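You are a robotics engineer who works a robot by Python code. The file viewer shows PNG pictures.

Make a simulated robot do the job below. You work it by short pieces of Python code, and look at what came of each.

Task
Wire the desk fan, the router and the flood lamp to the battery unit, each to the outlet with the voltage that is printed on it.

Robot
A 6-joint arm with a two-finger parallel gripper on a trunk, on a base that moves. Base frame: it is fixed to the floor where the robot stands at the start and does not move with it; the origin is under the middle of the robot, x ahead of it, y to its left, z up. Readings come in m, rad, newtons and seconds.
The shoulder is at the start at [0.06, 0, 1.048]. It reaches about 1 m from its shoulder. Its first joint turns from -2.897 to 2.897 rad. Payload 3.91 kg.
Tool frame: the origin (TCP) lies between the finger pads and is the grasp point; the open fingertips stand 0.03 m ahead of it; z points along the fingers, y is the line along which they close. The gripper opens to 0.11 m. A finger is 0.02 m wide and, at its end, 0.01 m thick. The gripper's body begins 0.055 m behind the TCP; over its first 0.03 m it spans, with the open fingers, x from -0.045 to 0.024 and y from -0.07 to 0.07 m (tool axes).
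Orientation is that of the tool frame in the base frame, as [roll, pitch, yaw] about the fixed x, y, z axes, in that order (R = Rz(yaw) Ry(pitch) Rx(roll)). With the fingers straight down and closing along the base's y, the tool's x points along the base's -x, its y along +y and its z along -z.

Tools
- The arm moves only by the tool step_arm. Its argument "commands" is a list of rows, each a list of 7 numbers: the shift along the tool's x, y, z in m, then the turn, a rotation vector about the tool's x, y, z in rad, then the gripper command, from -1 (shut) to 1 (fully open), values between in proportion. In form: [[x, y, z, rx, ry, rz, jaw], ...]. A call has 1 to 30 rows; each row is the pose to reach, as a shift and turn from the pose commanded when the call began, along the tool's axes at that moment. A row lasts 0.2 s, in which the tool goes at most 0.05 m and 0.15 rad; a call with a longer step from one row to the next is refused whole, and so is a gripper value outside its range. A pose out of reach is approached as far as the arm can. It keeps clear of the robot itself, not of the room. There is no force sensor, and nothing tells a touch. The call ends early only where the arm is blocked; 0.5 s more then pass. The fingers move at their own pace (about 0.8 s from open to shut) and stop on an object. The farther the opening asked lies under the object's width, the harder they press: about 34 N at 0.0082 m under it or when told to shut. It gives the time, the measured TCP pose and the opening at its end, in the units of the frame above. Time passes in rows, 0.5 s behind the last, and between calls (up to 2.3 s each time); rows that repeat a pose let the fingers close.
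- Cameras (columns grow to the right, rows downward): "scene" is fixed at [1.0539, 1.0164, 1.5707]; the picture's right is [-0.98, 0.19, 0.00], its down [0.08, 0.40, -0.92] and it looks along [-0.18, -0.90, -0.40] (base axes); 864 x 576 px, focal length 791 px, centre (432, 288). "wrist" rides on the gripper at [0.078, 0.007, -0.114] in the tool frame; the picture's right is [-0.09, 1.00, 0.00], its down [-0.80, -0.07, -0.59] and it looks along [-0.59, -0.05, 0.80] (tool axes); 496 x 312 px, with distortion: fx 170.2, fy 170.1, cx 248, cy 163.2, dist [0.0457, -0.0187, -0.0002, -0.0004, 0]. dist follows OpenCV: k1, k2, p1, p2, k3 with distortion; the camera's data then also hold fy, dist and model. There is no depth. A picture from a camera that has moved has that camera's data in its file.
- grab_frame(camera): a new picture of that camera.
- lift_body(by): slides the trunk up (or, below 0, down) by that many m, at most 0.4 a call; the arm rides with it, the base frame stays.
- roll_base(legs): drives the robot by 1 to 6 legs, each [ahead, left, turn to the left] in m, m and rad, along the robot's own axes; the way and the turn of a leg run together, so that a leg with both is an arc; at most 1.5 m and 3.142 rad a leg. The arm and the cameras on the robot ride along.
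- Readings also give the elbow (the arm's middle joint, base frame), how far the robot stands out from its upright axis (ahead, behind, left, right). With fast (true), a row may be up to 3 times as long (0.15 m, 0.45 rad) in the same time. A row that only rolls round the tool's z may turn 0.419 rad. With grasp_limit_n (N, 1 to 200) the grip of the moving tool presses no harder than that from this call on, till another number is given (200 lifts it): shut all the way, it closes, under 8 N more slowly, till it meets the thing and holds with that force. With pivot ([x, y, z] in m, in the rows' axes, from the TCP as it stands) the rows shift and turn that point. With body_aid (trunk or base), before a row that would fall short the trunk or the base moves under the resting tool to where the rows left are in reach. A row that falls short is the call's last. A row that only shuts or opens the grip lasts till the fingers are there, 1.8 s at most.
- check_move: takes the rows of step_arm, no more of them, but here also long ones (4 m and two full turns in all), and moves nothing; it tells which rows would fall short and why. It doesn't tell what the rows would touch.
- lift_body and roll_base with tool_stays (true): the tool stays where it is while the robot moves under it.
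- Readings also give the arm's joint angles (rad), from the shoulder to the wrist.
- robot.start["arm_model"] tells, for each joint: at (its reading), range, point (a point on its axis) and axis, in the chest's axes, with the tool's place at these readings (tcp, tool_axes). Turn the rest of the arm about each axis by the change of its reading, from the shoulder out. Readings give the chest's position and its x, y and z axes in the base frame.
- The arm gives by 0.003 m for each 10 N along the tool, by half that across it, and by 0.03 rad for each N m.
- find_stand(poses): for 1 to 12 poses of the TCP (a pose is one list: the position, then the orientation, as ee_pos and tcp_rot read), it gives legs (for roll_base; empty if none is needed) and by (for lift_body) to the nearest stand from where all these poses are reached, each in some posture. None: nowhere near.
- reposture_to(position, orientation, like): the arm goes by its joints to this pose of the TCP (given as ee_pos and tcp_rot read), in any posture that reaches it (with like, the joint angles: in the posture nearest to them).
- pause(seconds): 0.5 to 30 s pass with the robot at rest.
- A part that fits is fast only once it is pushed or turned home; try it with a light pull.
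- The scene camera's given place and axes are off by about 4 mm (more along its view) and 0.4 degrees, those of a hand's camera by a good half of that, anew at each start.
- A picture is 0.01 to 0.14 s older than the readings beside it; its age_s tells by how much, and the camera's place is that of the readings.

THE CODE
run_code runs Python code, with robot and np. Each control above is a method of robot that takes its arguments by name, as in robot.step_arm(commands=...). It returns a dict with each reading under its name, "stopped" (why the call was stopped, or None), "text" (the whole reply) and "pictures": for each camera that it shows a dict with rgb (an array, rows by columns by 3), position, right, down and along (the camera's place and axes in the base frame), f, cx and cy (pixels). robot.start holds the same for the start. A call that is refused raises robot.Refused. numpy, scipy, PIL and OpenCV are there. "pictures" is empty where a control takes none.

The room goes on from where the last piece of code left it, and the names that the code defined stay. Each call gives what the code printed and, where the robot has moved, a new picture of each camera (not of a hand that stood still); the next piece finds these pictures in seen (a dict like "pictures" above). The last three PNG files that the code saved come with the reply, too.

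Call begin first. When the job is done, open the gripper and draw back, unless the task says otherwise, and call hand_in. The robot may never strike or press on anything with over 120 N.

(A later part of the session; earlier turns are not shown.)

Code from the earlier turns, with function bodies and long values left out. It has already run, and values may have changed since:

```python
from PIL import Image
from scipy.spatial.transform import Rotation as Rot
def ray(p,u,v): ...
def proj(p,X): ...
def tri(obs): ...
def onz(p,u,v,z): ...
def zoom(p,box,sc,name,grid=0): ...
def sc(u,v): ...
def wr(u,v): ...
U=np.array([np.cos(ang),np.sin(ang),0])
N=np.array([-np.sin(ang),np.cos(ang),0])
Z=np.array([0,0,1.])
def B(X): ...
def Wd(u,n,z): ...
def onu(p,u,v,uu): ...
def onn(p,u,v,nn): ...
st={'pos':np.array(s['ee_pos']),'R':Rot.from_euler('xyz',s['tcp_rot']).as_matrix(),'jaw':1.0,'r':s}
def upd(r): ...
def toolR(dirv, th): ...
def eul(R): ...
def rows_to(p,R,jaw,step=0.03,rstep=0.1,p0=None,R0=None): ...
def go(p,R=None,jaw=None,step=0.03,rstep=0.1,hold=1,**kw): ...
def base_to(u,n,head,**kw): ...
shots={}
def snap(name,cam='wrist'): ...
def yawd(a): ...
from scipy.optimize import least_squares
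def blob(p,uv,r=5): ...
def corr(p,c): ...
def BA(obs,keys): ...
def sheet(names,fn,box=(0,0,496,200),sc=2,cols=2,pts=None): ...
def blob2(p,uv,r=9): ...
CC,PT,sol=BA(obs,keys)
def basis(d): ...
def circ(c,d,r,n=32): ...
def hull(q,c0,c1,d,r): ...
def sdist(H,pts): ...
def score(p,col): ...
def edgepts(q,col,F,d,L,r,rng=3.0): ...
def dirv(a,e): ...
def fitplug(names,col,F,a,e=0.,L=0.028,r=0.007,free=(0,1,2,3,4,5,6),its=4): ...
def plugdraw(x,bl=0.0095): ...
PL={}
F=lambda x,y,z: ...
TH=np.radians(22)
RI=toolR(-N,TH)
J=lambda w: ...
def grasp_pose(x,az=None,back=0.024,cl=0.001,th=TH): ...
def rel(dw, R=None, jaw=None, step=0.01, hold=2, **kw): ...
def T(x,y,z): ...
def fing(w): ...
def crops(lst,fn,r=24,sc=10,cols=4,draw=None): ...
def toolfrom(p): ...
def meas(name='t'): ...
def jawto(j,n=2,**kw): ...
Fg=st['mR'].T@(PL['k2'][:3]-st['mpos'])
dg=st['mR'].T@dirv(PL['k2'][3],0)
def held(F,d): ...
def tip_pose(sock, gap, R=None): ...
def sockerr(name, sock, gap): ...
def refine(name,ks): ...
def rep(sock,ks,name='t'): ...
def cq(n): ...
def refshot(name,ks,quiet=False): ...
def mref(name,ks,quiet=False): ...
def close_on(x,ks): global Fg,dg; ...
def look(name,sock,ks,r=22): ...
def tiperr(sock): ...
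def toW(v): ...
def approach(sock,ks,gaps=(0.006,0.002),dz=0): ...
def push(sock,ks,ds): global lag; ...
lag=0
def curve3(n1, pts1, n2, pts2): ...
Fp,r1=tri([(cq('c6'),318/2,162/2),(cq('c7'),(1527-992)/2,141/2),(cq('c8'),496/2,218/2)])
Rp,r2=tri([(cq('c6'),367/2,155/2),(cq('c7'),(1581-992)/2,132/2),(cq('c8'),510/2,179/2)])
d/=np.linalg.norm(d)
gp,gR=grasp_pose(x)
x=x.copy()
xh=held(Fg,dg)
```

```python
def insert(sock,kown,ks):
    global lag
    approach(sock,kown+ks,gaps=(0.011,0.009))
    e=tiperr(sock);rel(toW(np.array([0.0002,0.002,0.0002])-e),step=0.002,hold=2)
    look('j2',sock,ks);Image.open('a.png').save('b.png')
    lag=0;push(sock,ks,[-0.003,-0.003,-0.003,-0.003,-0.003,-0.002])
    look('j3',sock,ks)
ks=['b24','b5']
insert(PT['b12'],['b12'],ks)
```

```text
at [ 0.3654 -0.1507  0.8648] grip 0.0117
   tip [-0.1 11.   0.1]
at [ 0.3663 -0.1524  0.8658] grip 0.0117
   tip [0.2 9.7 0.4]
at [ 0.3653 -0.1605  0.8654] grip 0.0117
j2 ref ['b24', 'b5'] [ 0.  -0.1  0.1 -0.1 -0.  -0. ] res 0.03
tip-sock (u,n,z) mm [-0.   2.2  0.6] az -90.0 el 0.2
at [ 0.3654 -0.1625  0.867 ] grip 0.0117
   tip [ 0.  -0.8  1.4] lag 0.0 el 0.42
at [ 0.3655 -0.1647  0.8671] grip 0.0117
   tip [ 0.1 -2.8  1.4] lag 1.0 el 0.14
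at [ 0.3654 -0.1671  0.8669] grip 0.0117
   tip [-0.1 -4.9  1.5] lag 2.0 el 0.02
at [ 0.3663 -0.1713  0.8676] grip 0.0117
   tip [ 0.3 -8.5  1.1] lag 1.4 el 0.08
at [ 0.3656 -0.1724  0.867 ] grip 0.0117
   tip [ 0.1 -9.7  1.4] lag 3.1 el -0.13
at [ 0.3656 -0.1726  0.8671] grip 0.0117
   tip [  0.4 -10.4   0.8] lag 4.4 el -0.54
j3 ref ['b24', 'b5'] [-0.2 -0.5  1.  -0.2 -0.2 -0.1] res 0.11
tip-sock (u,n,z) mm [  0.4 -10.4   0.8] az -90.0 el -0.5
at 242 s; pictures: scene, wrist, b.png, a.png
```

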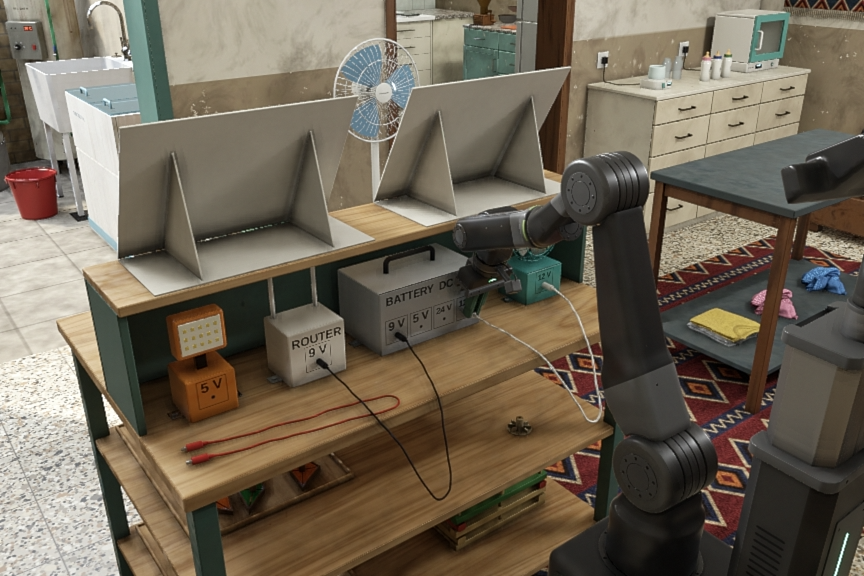

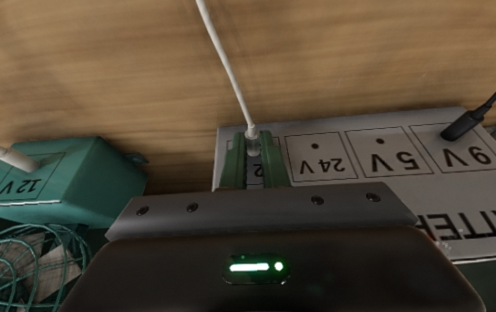

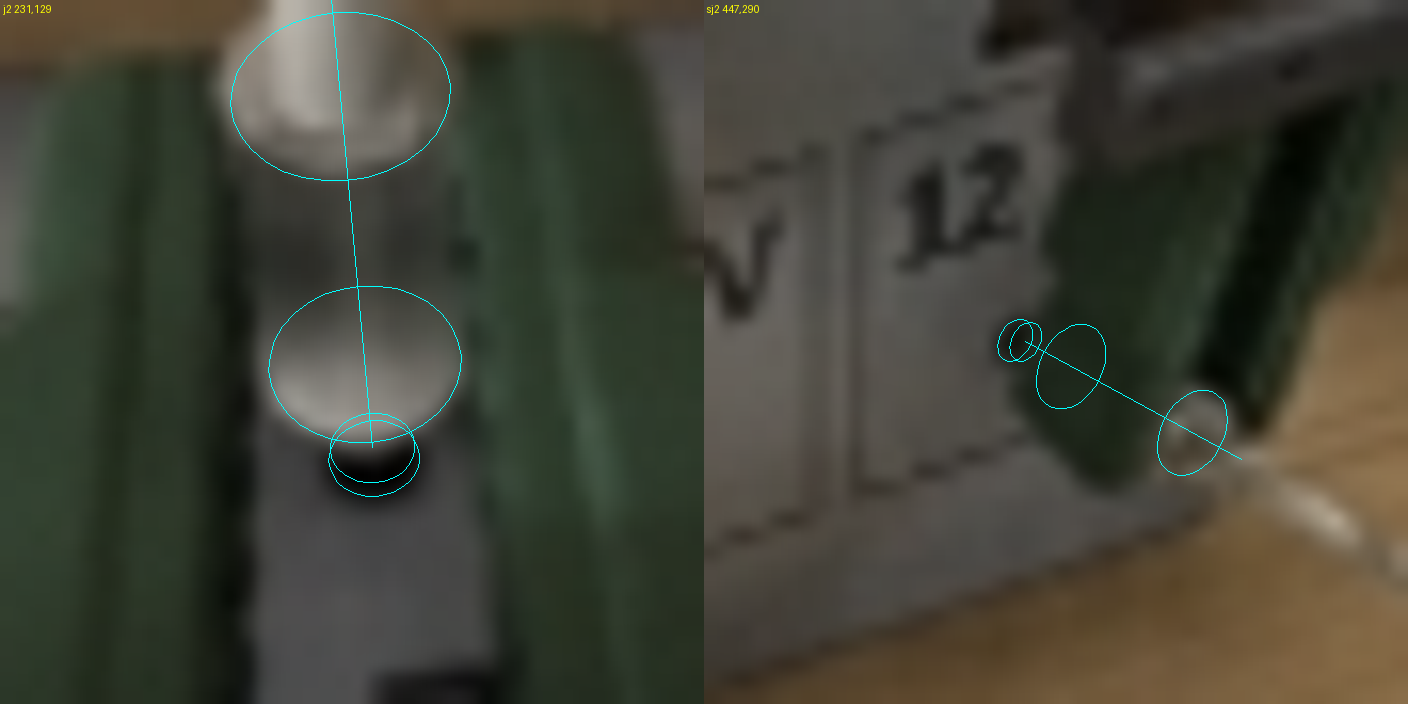

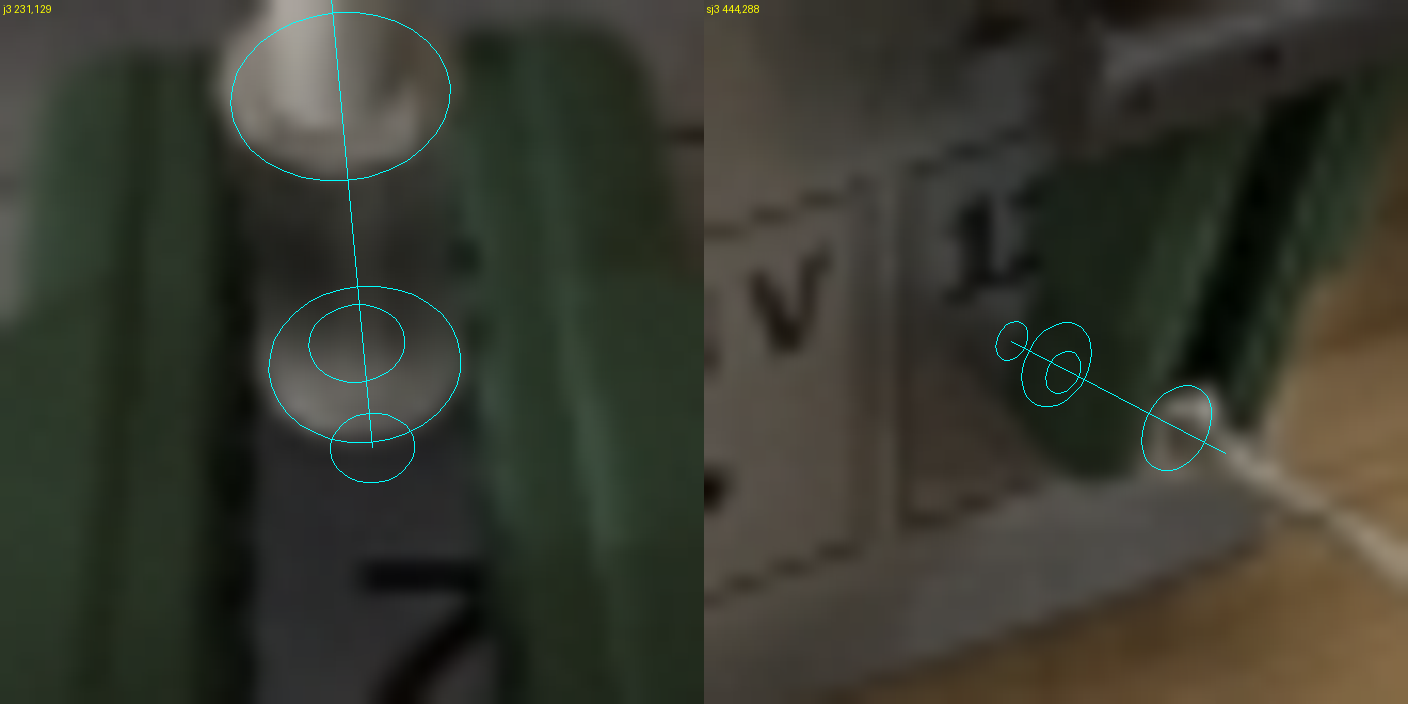

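```python
push(PT['b12'],ks,[0.006,-0.0045,0.003])
jawto(J(0.03),3)
rel(0.05*Z+0.025*N,step=0.012);mref('c1',['b24','b5'])
go(Wd(0.5,-0.09,0.94),RI)
go(Wd(0.90,-0.09,0.93),RI);meas()
go(Wd(0.99,-0.13,0.89),RI,hold=2);mref('c6',['lamp'])
go(Wd(0.90,-0.12,0.89),RI,hold=2);mref('c7',['lamp'])
go(Wd(0.99,-0.09,0.885),toolR(yawd(65),TH),hold=2);mref('c8',['lamp']);snap('sc8','scene')
sheet(['c1','c6','c7','c8'],'a.png')
for k in ['r2','r1']:
    x=PL[k];PL[k]=fitplug(['c6','c7','c8','w12','w13'],'r',x[:3],x[3],0,L=.0245,r=.0061,free=(0,1,2,3,4))
x=PL['r2'];crops([(n,x[:3]-0.01*U) for n in ['c6','c7','c8','w12']],'b.png',r=28,sc=8,cols=4,draw=plugdraw(x)+plugdraw(PL['r1']))
```

```text
at [ 0.3656 -0.1722  0.8667] grip 0.0117
   tip [ 0.2 -9.9  1.2] lag -1.1 el 0.38
at [ 0.3656 -0.1725  0.867 ] grip 0.0117
   tip [-0.2 -9.5  1.6] lag 3.9 el -0.16
at [ 0.3657 -0.1723  0.8668] grip 0.0117
   tip [ 0.  -9.8  1.5] lag 0.5 el 0.25
grip 0.0299
at [ 0.3653 -0.148   0.9164] grip 0.0299
c1 ref ['b24', 'b5'] [-0.6 -0.8 -0.  -0.2  0.2 -0.3] res 0.05
at [ 0.4992 -0.0902  0.9415] err 0.0017 0.0041 grip 0.0299 q [-0.257, 0.283, 0.0, 1.557, -0.119, 0.951, 0.319]
at [ 0.899  -0.0872  0.9297] err 0.0029 0.0066 grip 0.0299 q [-0.918, 0.719, 0.0, 0.976, -0.302, 1.234, 0.991]
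at [ 0.9908 -0.1269  0.8906] err 0.0033 0.0041 grip 0.0299 q [-0.953, 0.991, 0.0, 0.597, -0.304, 1.344, 1.0]
c6 ref ['lamp'] [-4.  -0.4  0.4 -0.3  0.2 -0.4] res 0.12
at [ 0.9023 -0.1207  0.892 ] err 0.0031 0.0025 grip 0.0299 q [-0.881, 0.803, 0.0, 0.944, -0.302, 1.173, 0.977]
c7 ref [] [0. 0. 0. 0. 0. 0.] res None
at [ 0.9888 -0.0889  0.8855] err 0.0017 0.0062 grip 0.0299 q [-0.887, 0.85, 0.0, 0.796, 0.115, 1.136, -0.272]
c8 ref ['lamp'] [-0.7 -0.3 -0.2 -0.   0.2 -0.2] res 0.04
r front [ 1.0204 -0.0892  0.805 ] az -8.6 el 2.5 L 0.0245 r 0.0061 res 0.48 [43, 43, 44, 44, 42]
r front [ 1.0138 -0.1288  0.8045] az -11.1 el -2.0 L 0.0245 r 0.0061 res 0.52 [45, 46, 44, 45, 44]
at 260 s; pictures: scene, wrist, a.png, b.png
```

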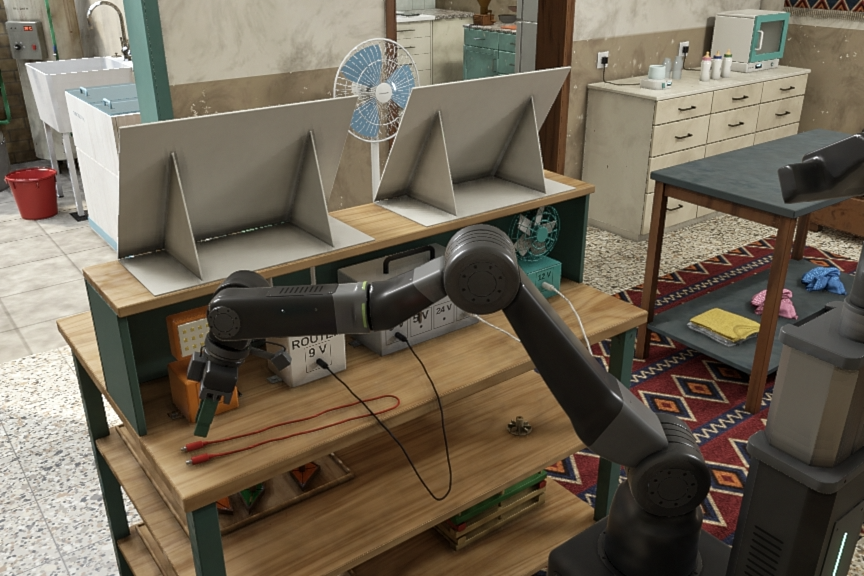

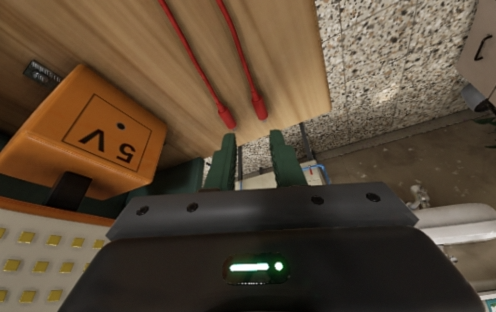

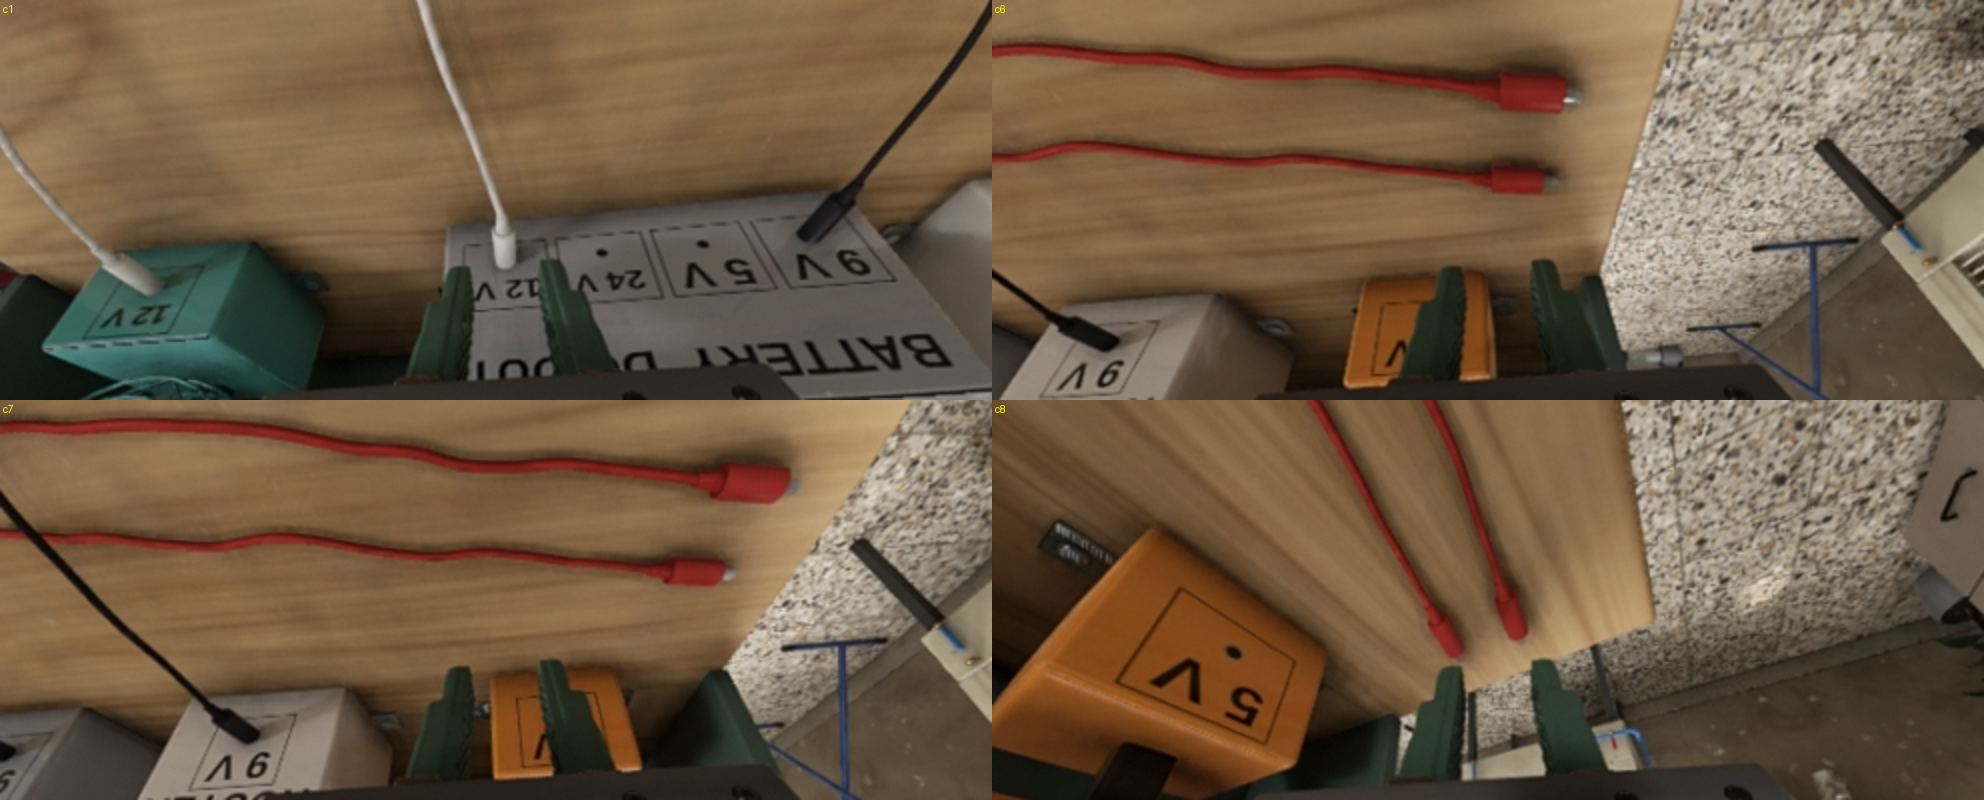

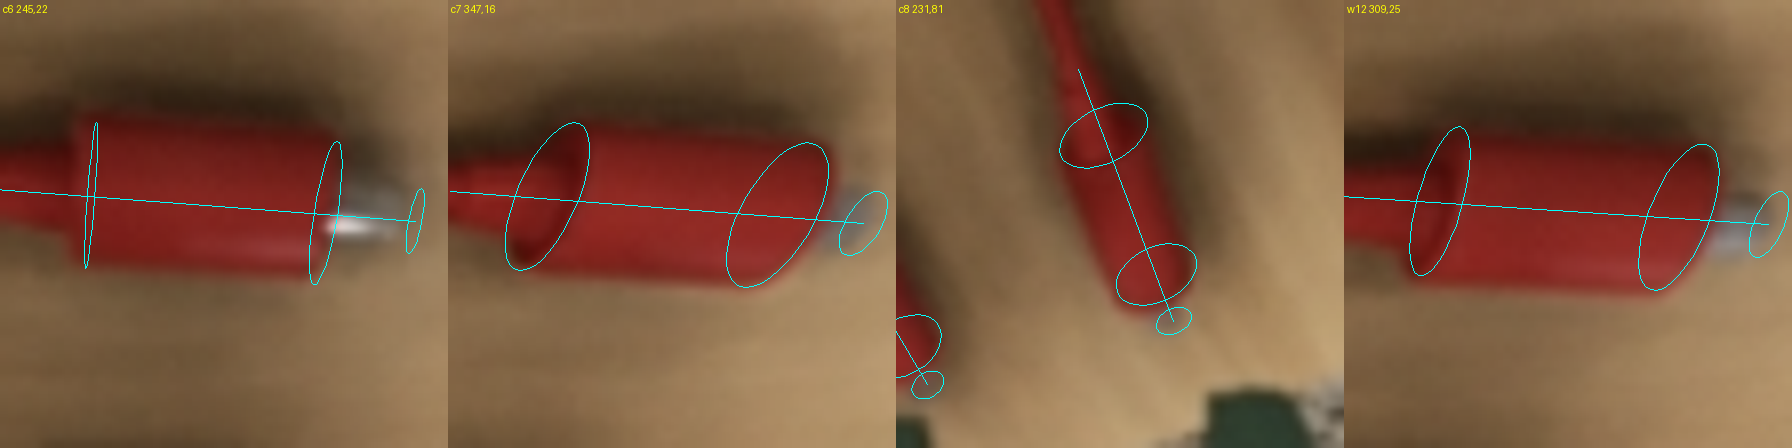

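```python
shots['c6'].pop('ref');refshot('w12',['lamp','rou']);refshot('w13',['lamp','rou'])
for k in ['r2','r1']:
    x=PL[k];PL[k]=fitplug(['c6','c7','c8','w12','w13'],'r',x[:3],x[3],0,L=.0245,r=.0061,free=(0,1,2,3))
x=PL['r2'];gp,gR=grasp_pose(x)
go(gp+0.03*Z,gR,step=0.015,hold=2);meas()
go(gp+0.010*Z,gR,step=0.012,hold=2);e=st['mpos'].copy();mref('g2',['lamp']);snap('s2','scene');print(B(st['mpos']),B(gp))
crops([('g2',x[:3]),('s2',x[:3])],'a.png',r=35,sc=10,cols=2,draw=plugdraw(x)+fing(0.03))
```

```text
w12 ref ['lamp', 'rou'] [ 1.4  0.8  0.   0.1 -0.1  0.3] res 0.17
w13 ref ['lamp', 'rou'] [-0.9 -0.   0.4 -0.3  0.3 -0.4] res 0.11
r front [ 1.0224 -0.0901  0.8037] az -9.6 el 0.0 L 0.0245 r 0.0061 res 0.30 [43, 43, 44, 44, 45]
r front [ 1.0156 -0.1295  0.804 ] az -9.9 el 0.0 L 0.0245 r 0.0061 res 0.40 [44, 45, 44, 44, 45]
at [ 0.9969 -0.085   0.8616] err 0.0008 0.0011 grip 0.0299 q [-0.869, 0.894, 0.0, 0.768, 0.222, 1.164, -0.576]
at [ 0.9962 -0.0852  0.8427] err 0.0011 0.0029 grip 0.0299 q [-0.867, 0.904, 0.0, 0.803, 0.227, 1.119, -0.586]
g2 ref [] [0. 0. 0. 0. 0. 0.] res None
[ 0.9984 -0.0854  0.842 ] [ 0.9968 -0.0857  0.832 ]
at 262 s; pictures: scene, wrist, a.png
```

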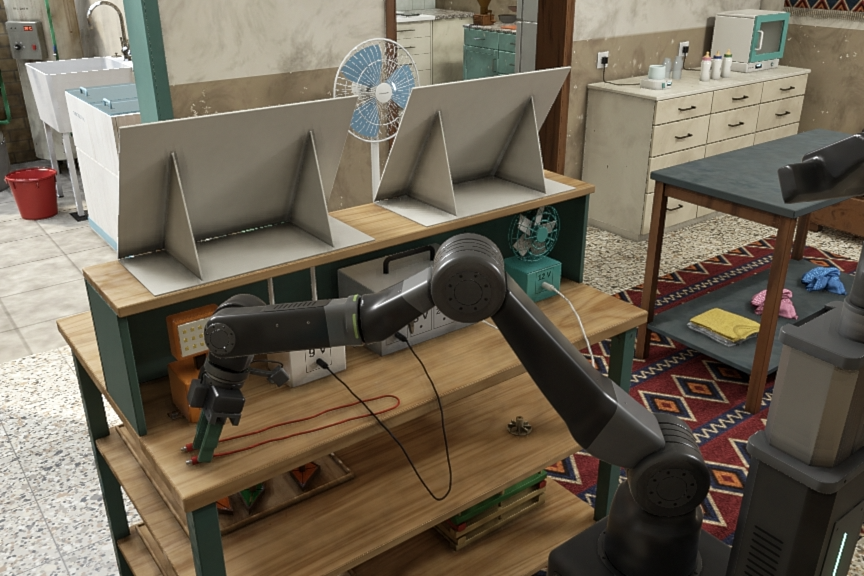

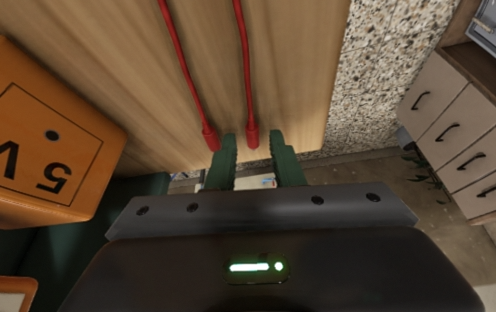

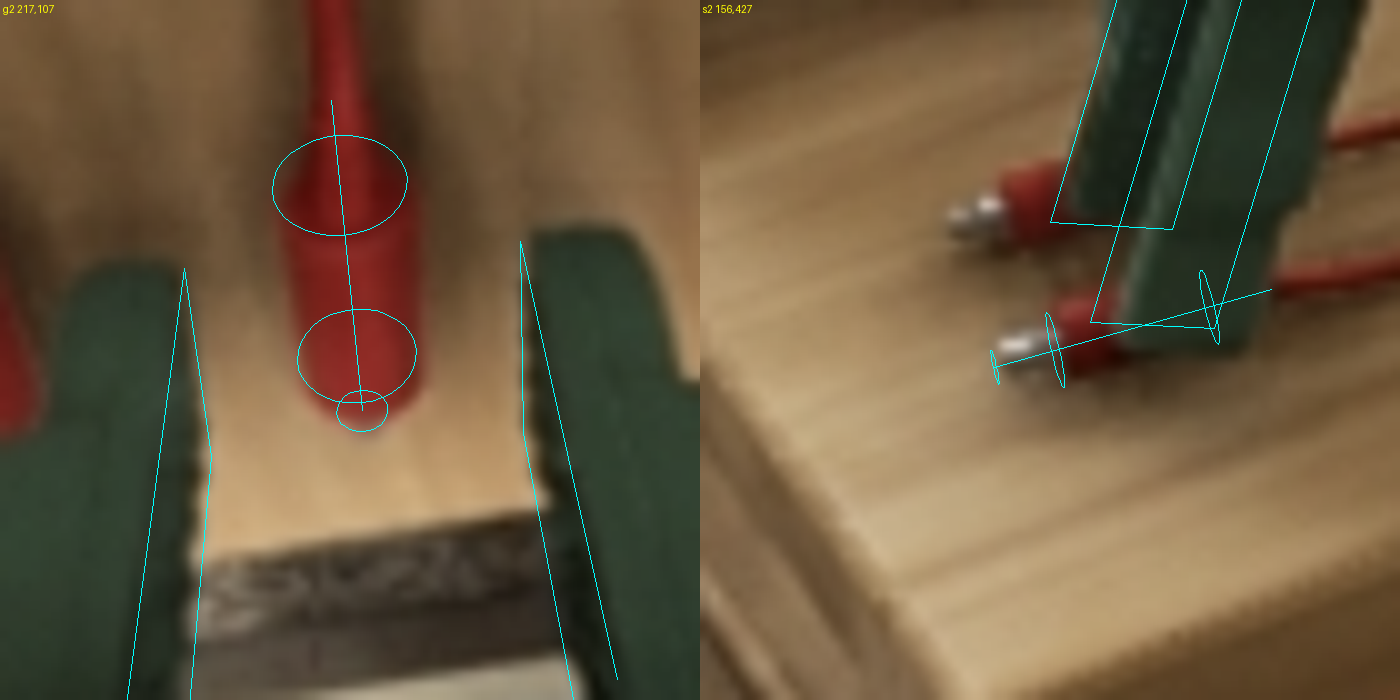

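```python
def refshot(name,ks,quiet=False,tol=3.5):
    p=shots[name];p.pop('ref',None);q=cq(name);ob=[]
    for k in ks:
        if isinstance(k,tuple): ob.append((k[0],blob2(q,k[1],r=12)));continue
        uv=proj(q,PT[k])
        if (PT[k]-q['position'])@q['along']<0.03 or not(12<uv[0]<484 and 12<uv[1]<176): continue
        try: b=blob2(q,uv,r=9 if np.linalg.norm(PT[k]-q['position'])<0.15 else 6)
        except Exception: continue
        if np.linalg.norm(b-uv)<tol: ob.append((k,b))
    def mk(c):
        qq=dict(q);qq['position']=q['position']+c[:3];R=Rot.from_rotvec(c[3:]).as_matrix()
        for a in('right','down','along'): qq[a]=R@q[a]
        return qq
    f=lambda c:np.concatenate([(proj(mk(c),PT[k])-uv)/0.25 for k,uv in ob]+[c[:3]/0.0008,c[3:]/0.0012])
    so=least_squares(f,np.zeros(6),x_scale=1e-3);c=so.x;p['ref']=mk(c)
    R=Rot.from_rotvec(c[3:]).as_matrix();tp,tR=toolfrom(p)
    p['tp']=q['position']+c[:3]+R@(tp-q['position']);p['tR']=R@tR
    if not quiet: print(name,'ref',[k for k,_ in ob],(c*1000).round(1),'res',np.abs(so.fun[:-6]*.25).max().round(2) if ob else None)
    return p
p=refshot('g2',[('lamp',(52,136))]);print(B(p['tp']))
x=fitplug(['c6','c7','c8','w12','w13','g2'],'r',x[:3],x[3],0,L=.0245,r=.0061,free=(0,1,2,3))
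gp,gR=grasp_pose(x);print(B(gp))
crops([('g2',x[:3]),('c8',x[:3]),('c6',x[:3]),('w13',x[:3])],'a.png',r=25,sc=9,cols=4,draw=plugdraw(x))
```

```text
g2 ref ['lamp'] [-1.8 -1.9 -0.1 -0.3  0.3 -0.8] res 0.09
[ 0.9959 -0.0864  0.8418]
r front [ 1.0229 -0.0907  0.8027] az -9.7 el 0.0 L 0.0245 r 0.0061 res 0.30 [43, 43, 44, 44, 45, 42]
[ 0.9973 -0.0863  0.832 ]
at 262 s; pictures: a.png
```

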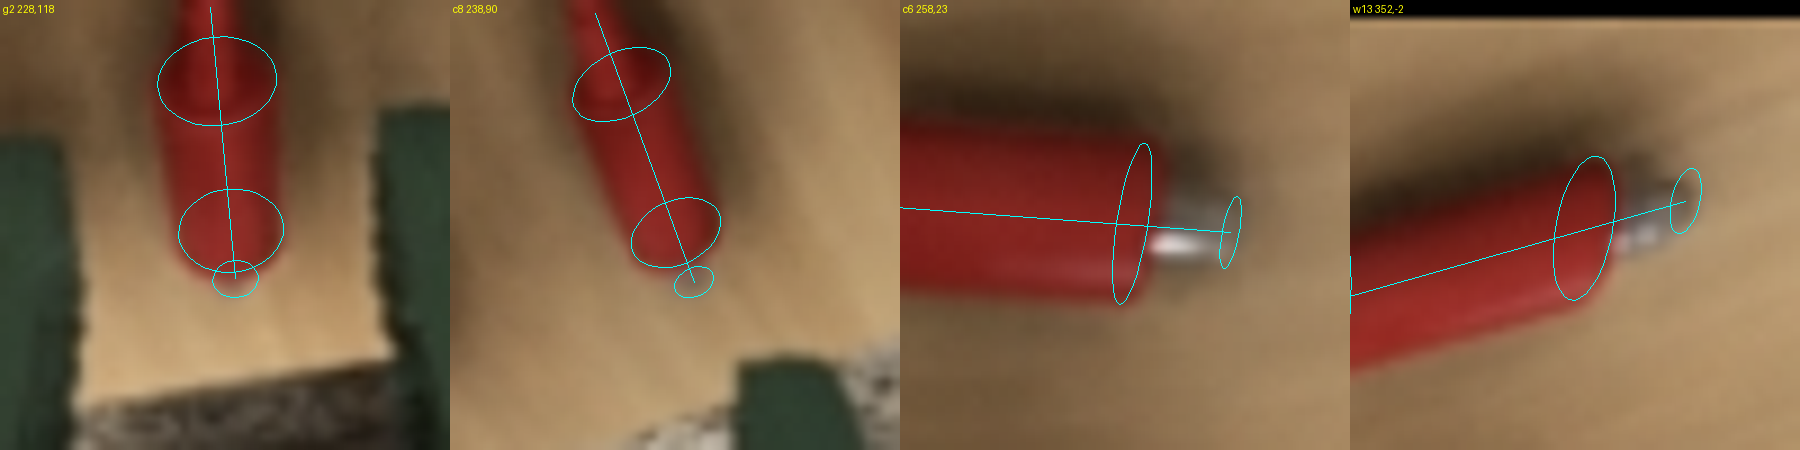

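```python
x=x.copy();x[:3]=Wd(1.0222,-0.0903,0.805);gp,gR=grasp_pose(x)
rel(toW(B(gp)+[0,0,0.0004]-np.array([0.9962,-0.086,0.8421])),step=0.003,hold=1)
close_on(x,[('lamp',(45,150))] if False else [])
rel(0.035*Z);meas('g4');snap('sg4','scene')
xh=held(Fg,dg);crops([('g4',xh[:3]),('sg4',xh[:3])],'b.png',r=22,sc=16,cols=2,draw=plugdraw(xh)+fing(0.012))
```

```text
at [ 0.9966 -0.0845  0.8329] grip 0.0299
grip 0.0113
g3 ref [] [0. 0. 0. 0. 0. 0.] res None
grasp at [ 0.9965 -0.0847  0.8324]
[-0.014  -0.0011  0.0353] [-0.9267  0.0013  0.3757]
at [ 0.9963 -0.086   0.868 ] grip 0.0113
at 266 s; pictures: scene, wrist, b.png
```

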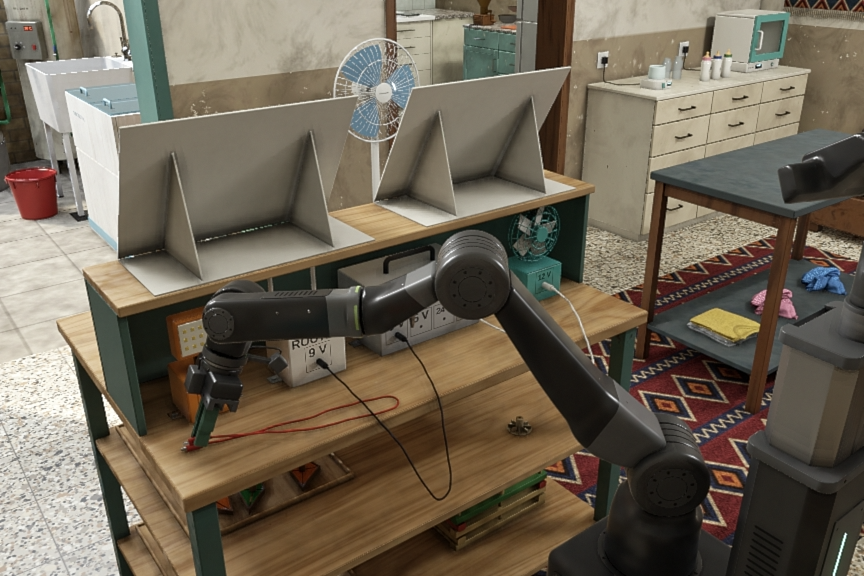

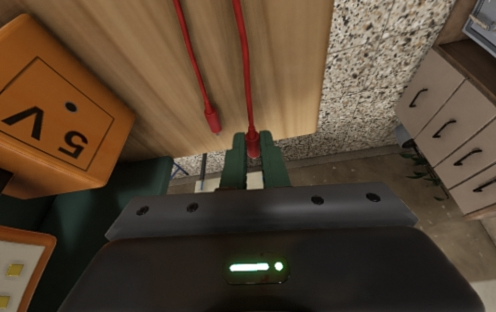

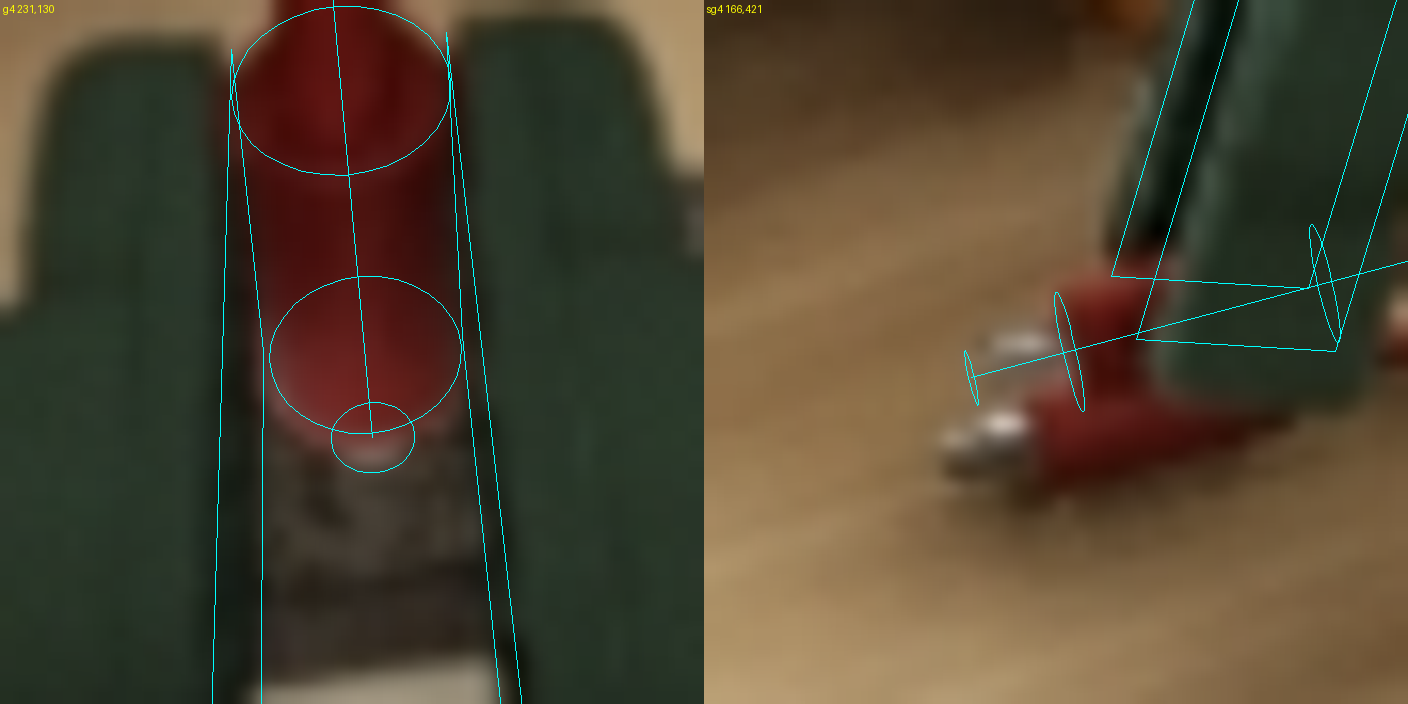

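```python
upg=st['mR'].T@Z
Fg=Fg+0.0007*dg+0.0004*upg;Fg[1]=0
go(Wd(0.96,-0.11,0.875),toolR(yawd(45),TH),step=0.01,rstep=0.06);snap('sa','scene')
go(tip_pose(PT['lamp'],0.03),RI,step=0.01,rstep=0.06);meas()
go(tip_pose(PT['lamp'],0.014),RI,step=0.008,hold=3)
look('j1',PT['lamp'],['lamp'])
sheet(['sa','sj1'],'b.png',box=(120,350,460,576),sc=3)
```

```text
at [ 0.9599 -0.1105  0.8739] err 0.0012 0.0056 grip 0.0113 q [-0.876, 0.836, 0.0, 0.885, -0.03, 1.051, 0.106]
at [ 0.9361 -0.1325  0.8659] err 0.0014 0.0039 grip 0.0114 q [-0.901, 0.899, 0.0, 0.841, -0.307, 1.183, 0.993]
at [ 0.9343 -0.1473  0.8645] err 0.0026 0.0043 grip 0.0113 q [-0.88, 0.925, 0.0, 0.798, -0.3, 1.194, 0.965]
j1 ref ['lamp'] [-0.2  0.1 -0.3  0.1  0.1 -0. ] res 0.03
tip-sock (u,n,z) mm [-1.3 15.3 -0.5] az -89.9 el -0.0
at 273 s; pictures: scene, wrist, a.png
```

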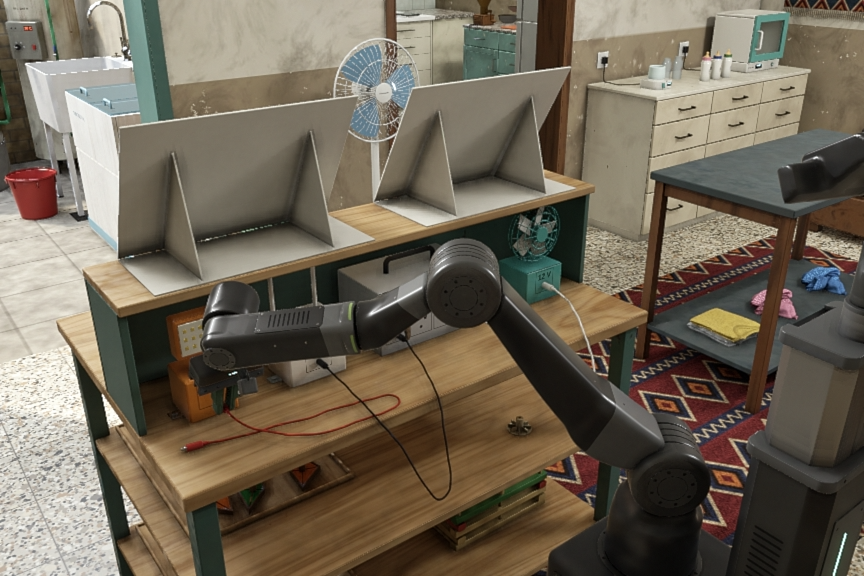

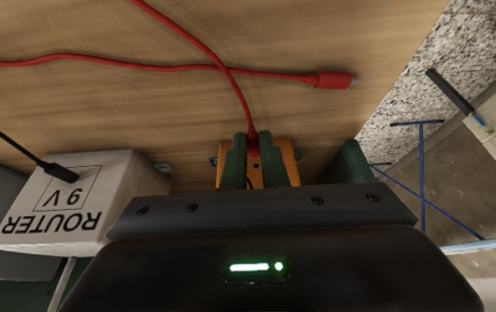

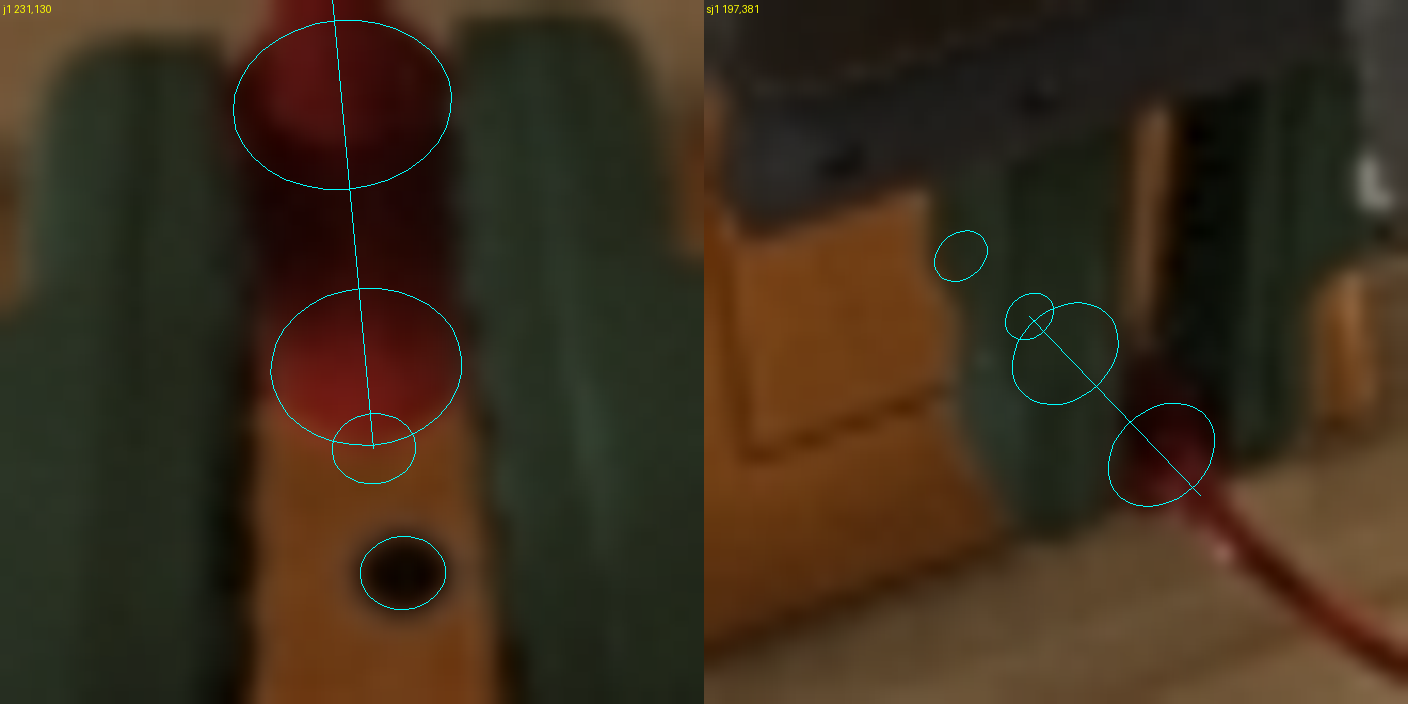

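```python
ks=[]
insert(PT['lamp'],['lamp'],ks)
```

```text
at [ 0.9356 -0.152   0.8637] grip 0.0113
   tip [-0.1 10.4 -0.4]
at [ 0.9353 -0.1534  0.8647] grip 0.0113
   tip [-0.4  8.  -1.2]
at [ 0.9354 -0.1616  0.8659] grip 0.0113
j2 ref [] [0. 0. 0. 0. 0. 0.] res None
tip-sock (u,n,z) mm [ 1.5  3.6 -0.1] az -89.9 el -0.7
at [ 0.9365 -0.1637  0.865 ] grip 0.0113
   tip [ 0.9 -0.1  0.5] lag -0.7 el -0.64
at [ 0.9355 -0.1665  0.8655] grip 0.0113
   tip [ 1.  -2.5  0.1] lag -0.1 el -0.95
at [ 0.9368 -0.1679  0.8656] grip 0.0113
   tip [ 0.4 -3.6  0.5] lag 1.8 el -0.94
at [ 0.9355 -0.169   0.8662] grip 0.0113
   tip [ 1.4 -4.7 -0.6] lag 3.7 el -0.96
at [ 0.9362 -0.1729  0.8663] grip 0.0113
   tip [ 0.6 -8.9 -0.6] lag 2.5 el -0.98
at [ 0.9352 -0.1743  0.8662] grip 0.0113
   tip [ 0.7 -9.8 -0.2] lag 3.6 el -1.26
j3 ref [] [0. 0. 0. 0. 0. 0.] res None
tip-sock (u,n,z) mm [ 0.7 -9.8 -0.2] az -90.2 el -1.3
at 283 s; pictures: scene, wrist, b.png, a.png
```

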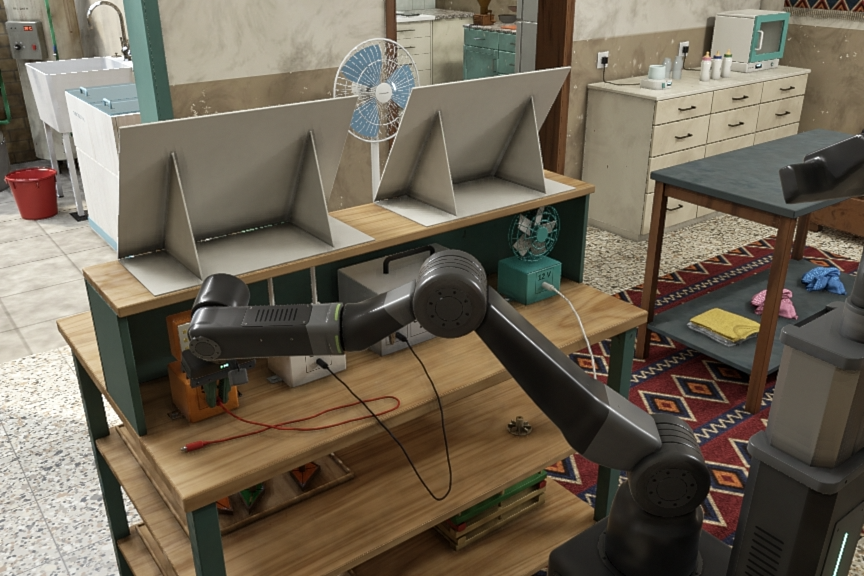

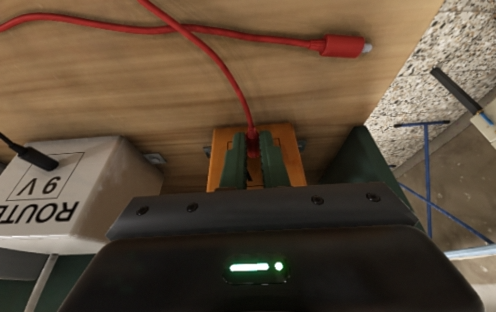

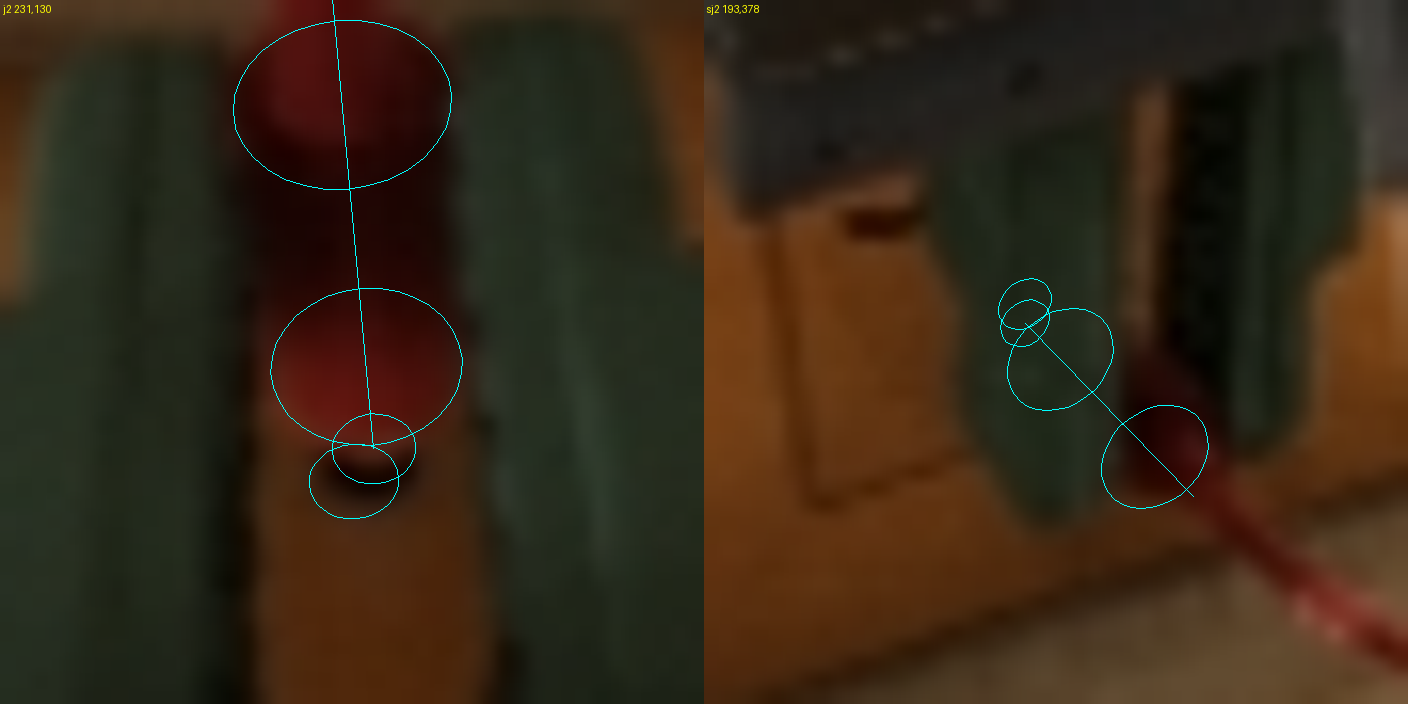

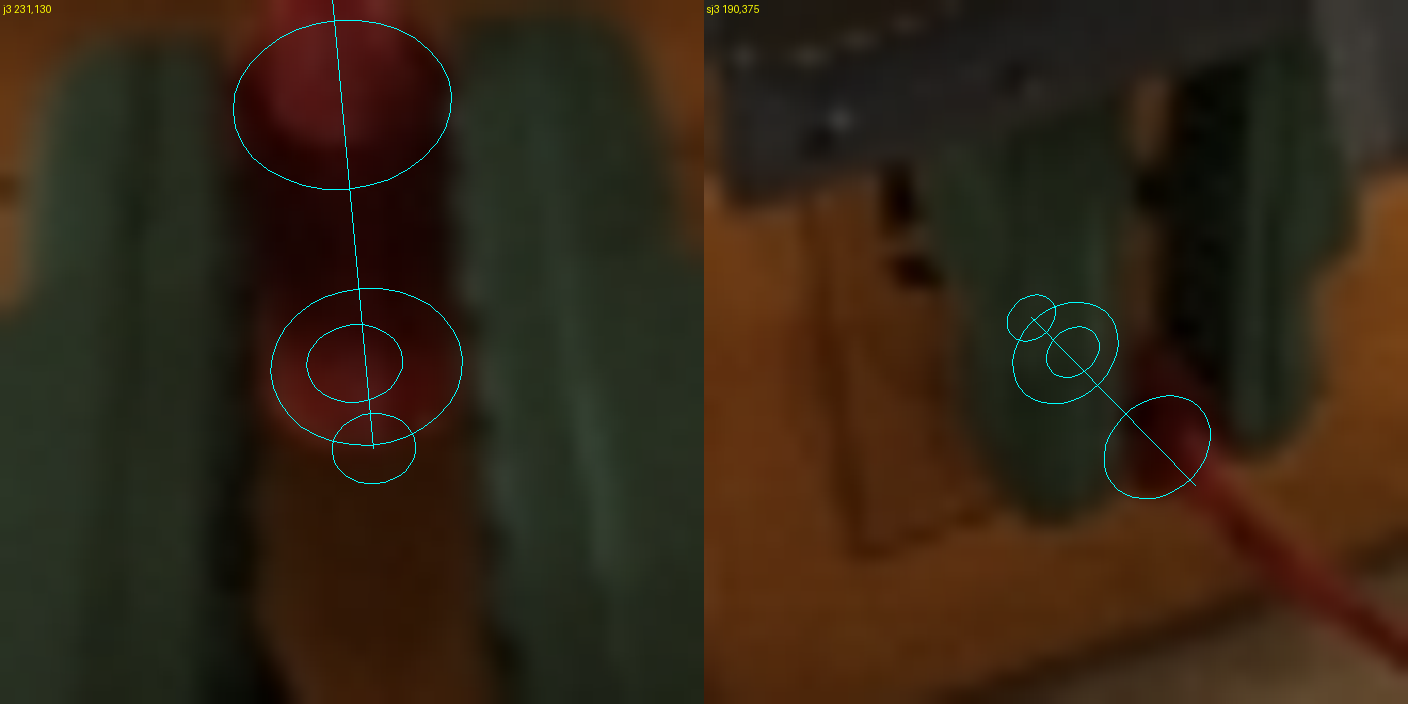

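```python
push(PT['lamp'],ks,[-0.001,0.0065,-0.0045,0.003])
jawto(J(0.03),3)
rel(0.05*Z+0.025*N,step=0.012);meas('c1')
go(Wd(0.85,-0.10,0.93),RI,hold=2);meas('c6')
go(Wd(0.74,-0.08,0.95),RI,hold=2);mref('c7',['b5','b24'])
go(Wd(0.62,-0.04,1.03),RI,hold=2);meas('c8');snap('sc8','scene')
sheet(['c1','c6','c7','c8'],'a.png');zoom(shots['sc8'],(160,330,470,520),5,'b.png')
```

```text
at [ 0.9352 -0.1743  0.8663] grip 0.0113
   tip [ 0.8 -9.8 -0.3] lag 4.6 el -1.28
at [ 0.9351 -0.1739  0.8657] grip 0.0113
   tip [ 0.5 -8.5  0.9] lag -0.6 el -0.31
at [ 0.9353 -0.1742  0.8661] grip 0.0113
   tip [-0.7 -9.9 -0.8] lag 2.5 el -0.96
at [ 0.9351 -0.1741  0.8659] grip 0.0113
   tip [  0.1 -11.1   1. ] lag -1.6 el -0.57
grip 0.0304
at [ 0.9364 -0.1481  0.9149] grip 0.0304
at [ 0.8503 -0.1006  0.9292] err 0.0011 0.0025 grip 0.0304 q [-0.85, 0.656, 0.0, 1.084, -0.295, 1.171, 0.942]
at [ 0.7402 -0.08    0.952 ] err 0.0020 0.0039 grip 0.0304 q [-0.733, 0.45, 0.0, 1.33, -0.269, 1.1, 0.833]
c7 ref ['b5', 'b24'] [-0.2  0.   0.2 -0.1  0.1 -0.2] res 0.08
at [ 0.6196 -0.0392  1.0332] err 0.0033 0.0058 grip 0.0304 q [-0.579, 0.194, 0.0, 1.412, -0.218, 1.234, 0.627]
at 295 s; pictures: scene, wrist, a.png, b.png
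```

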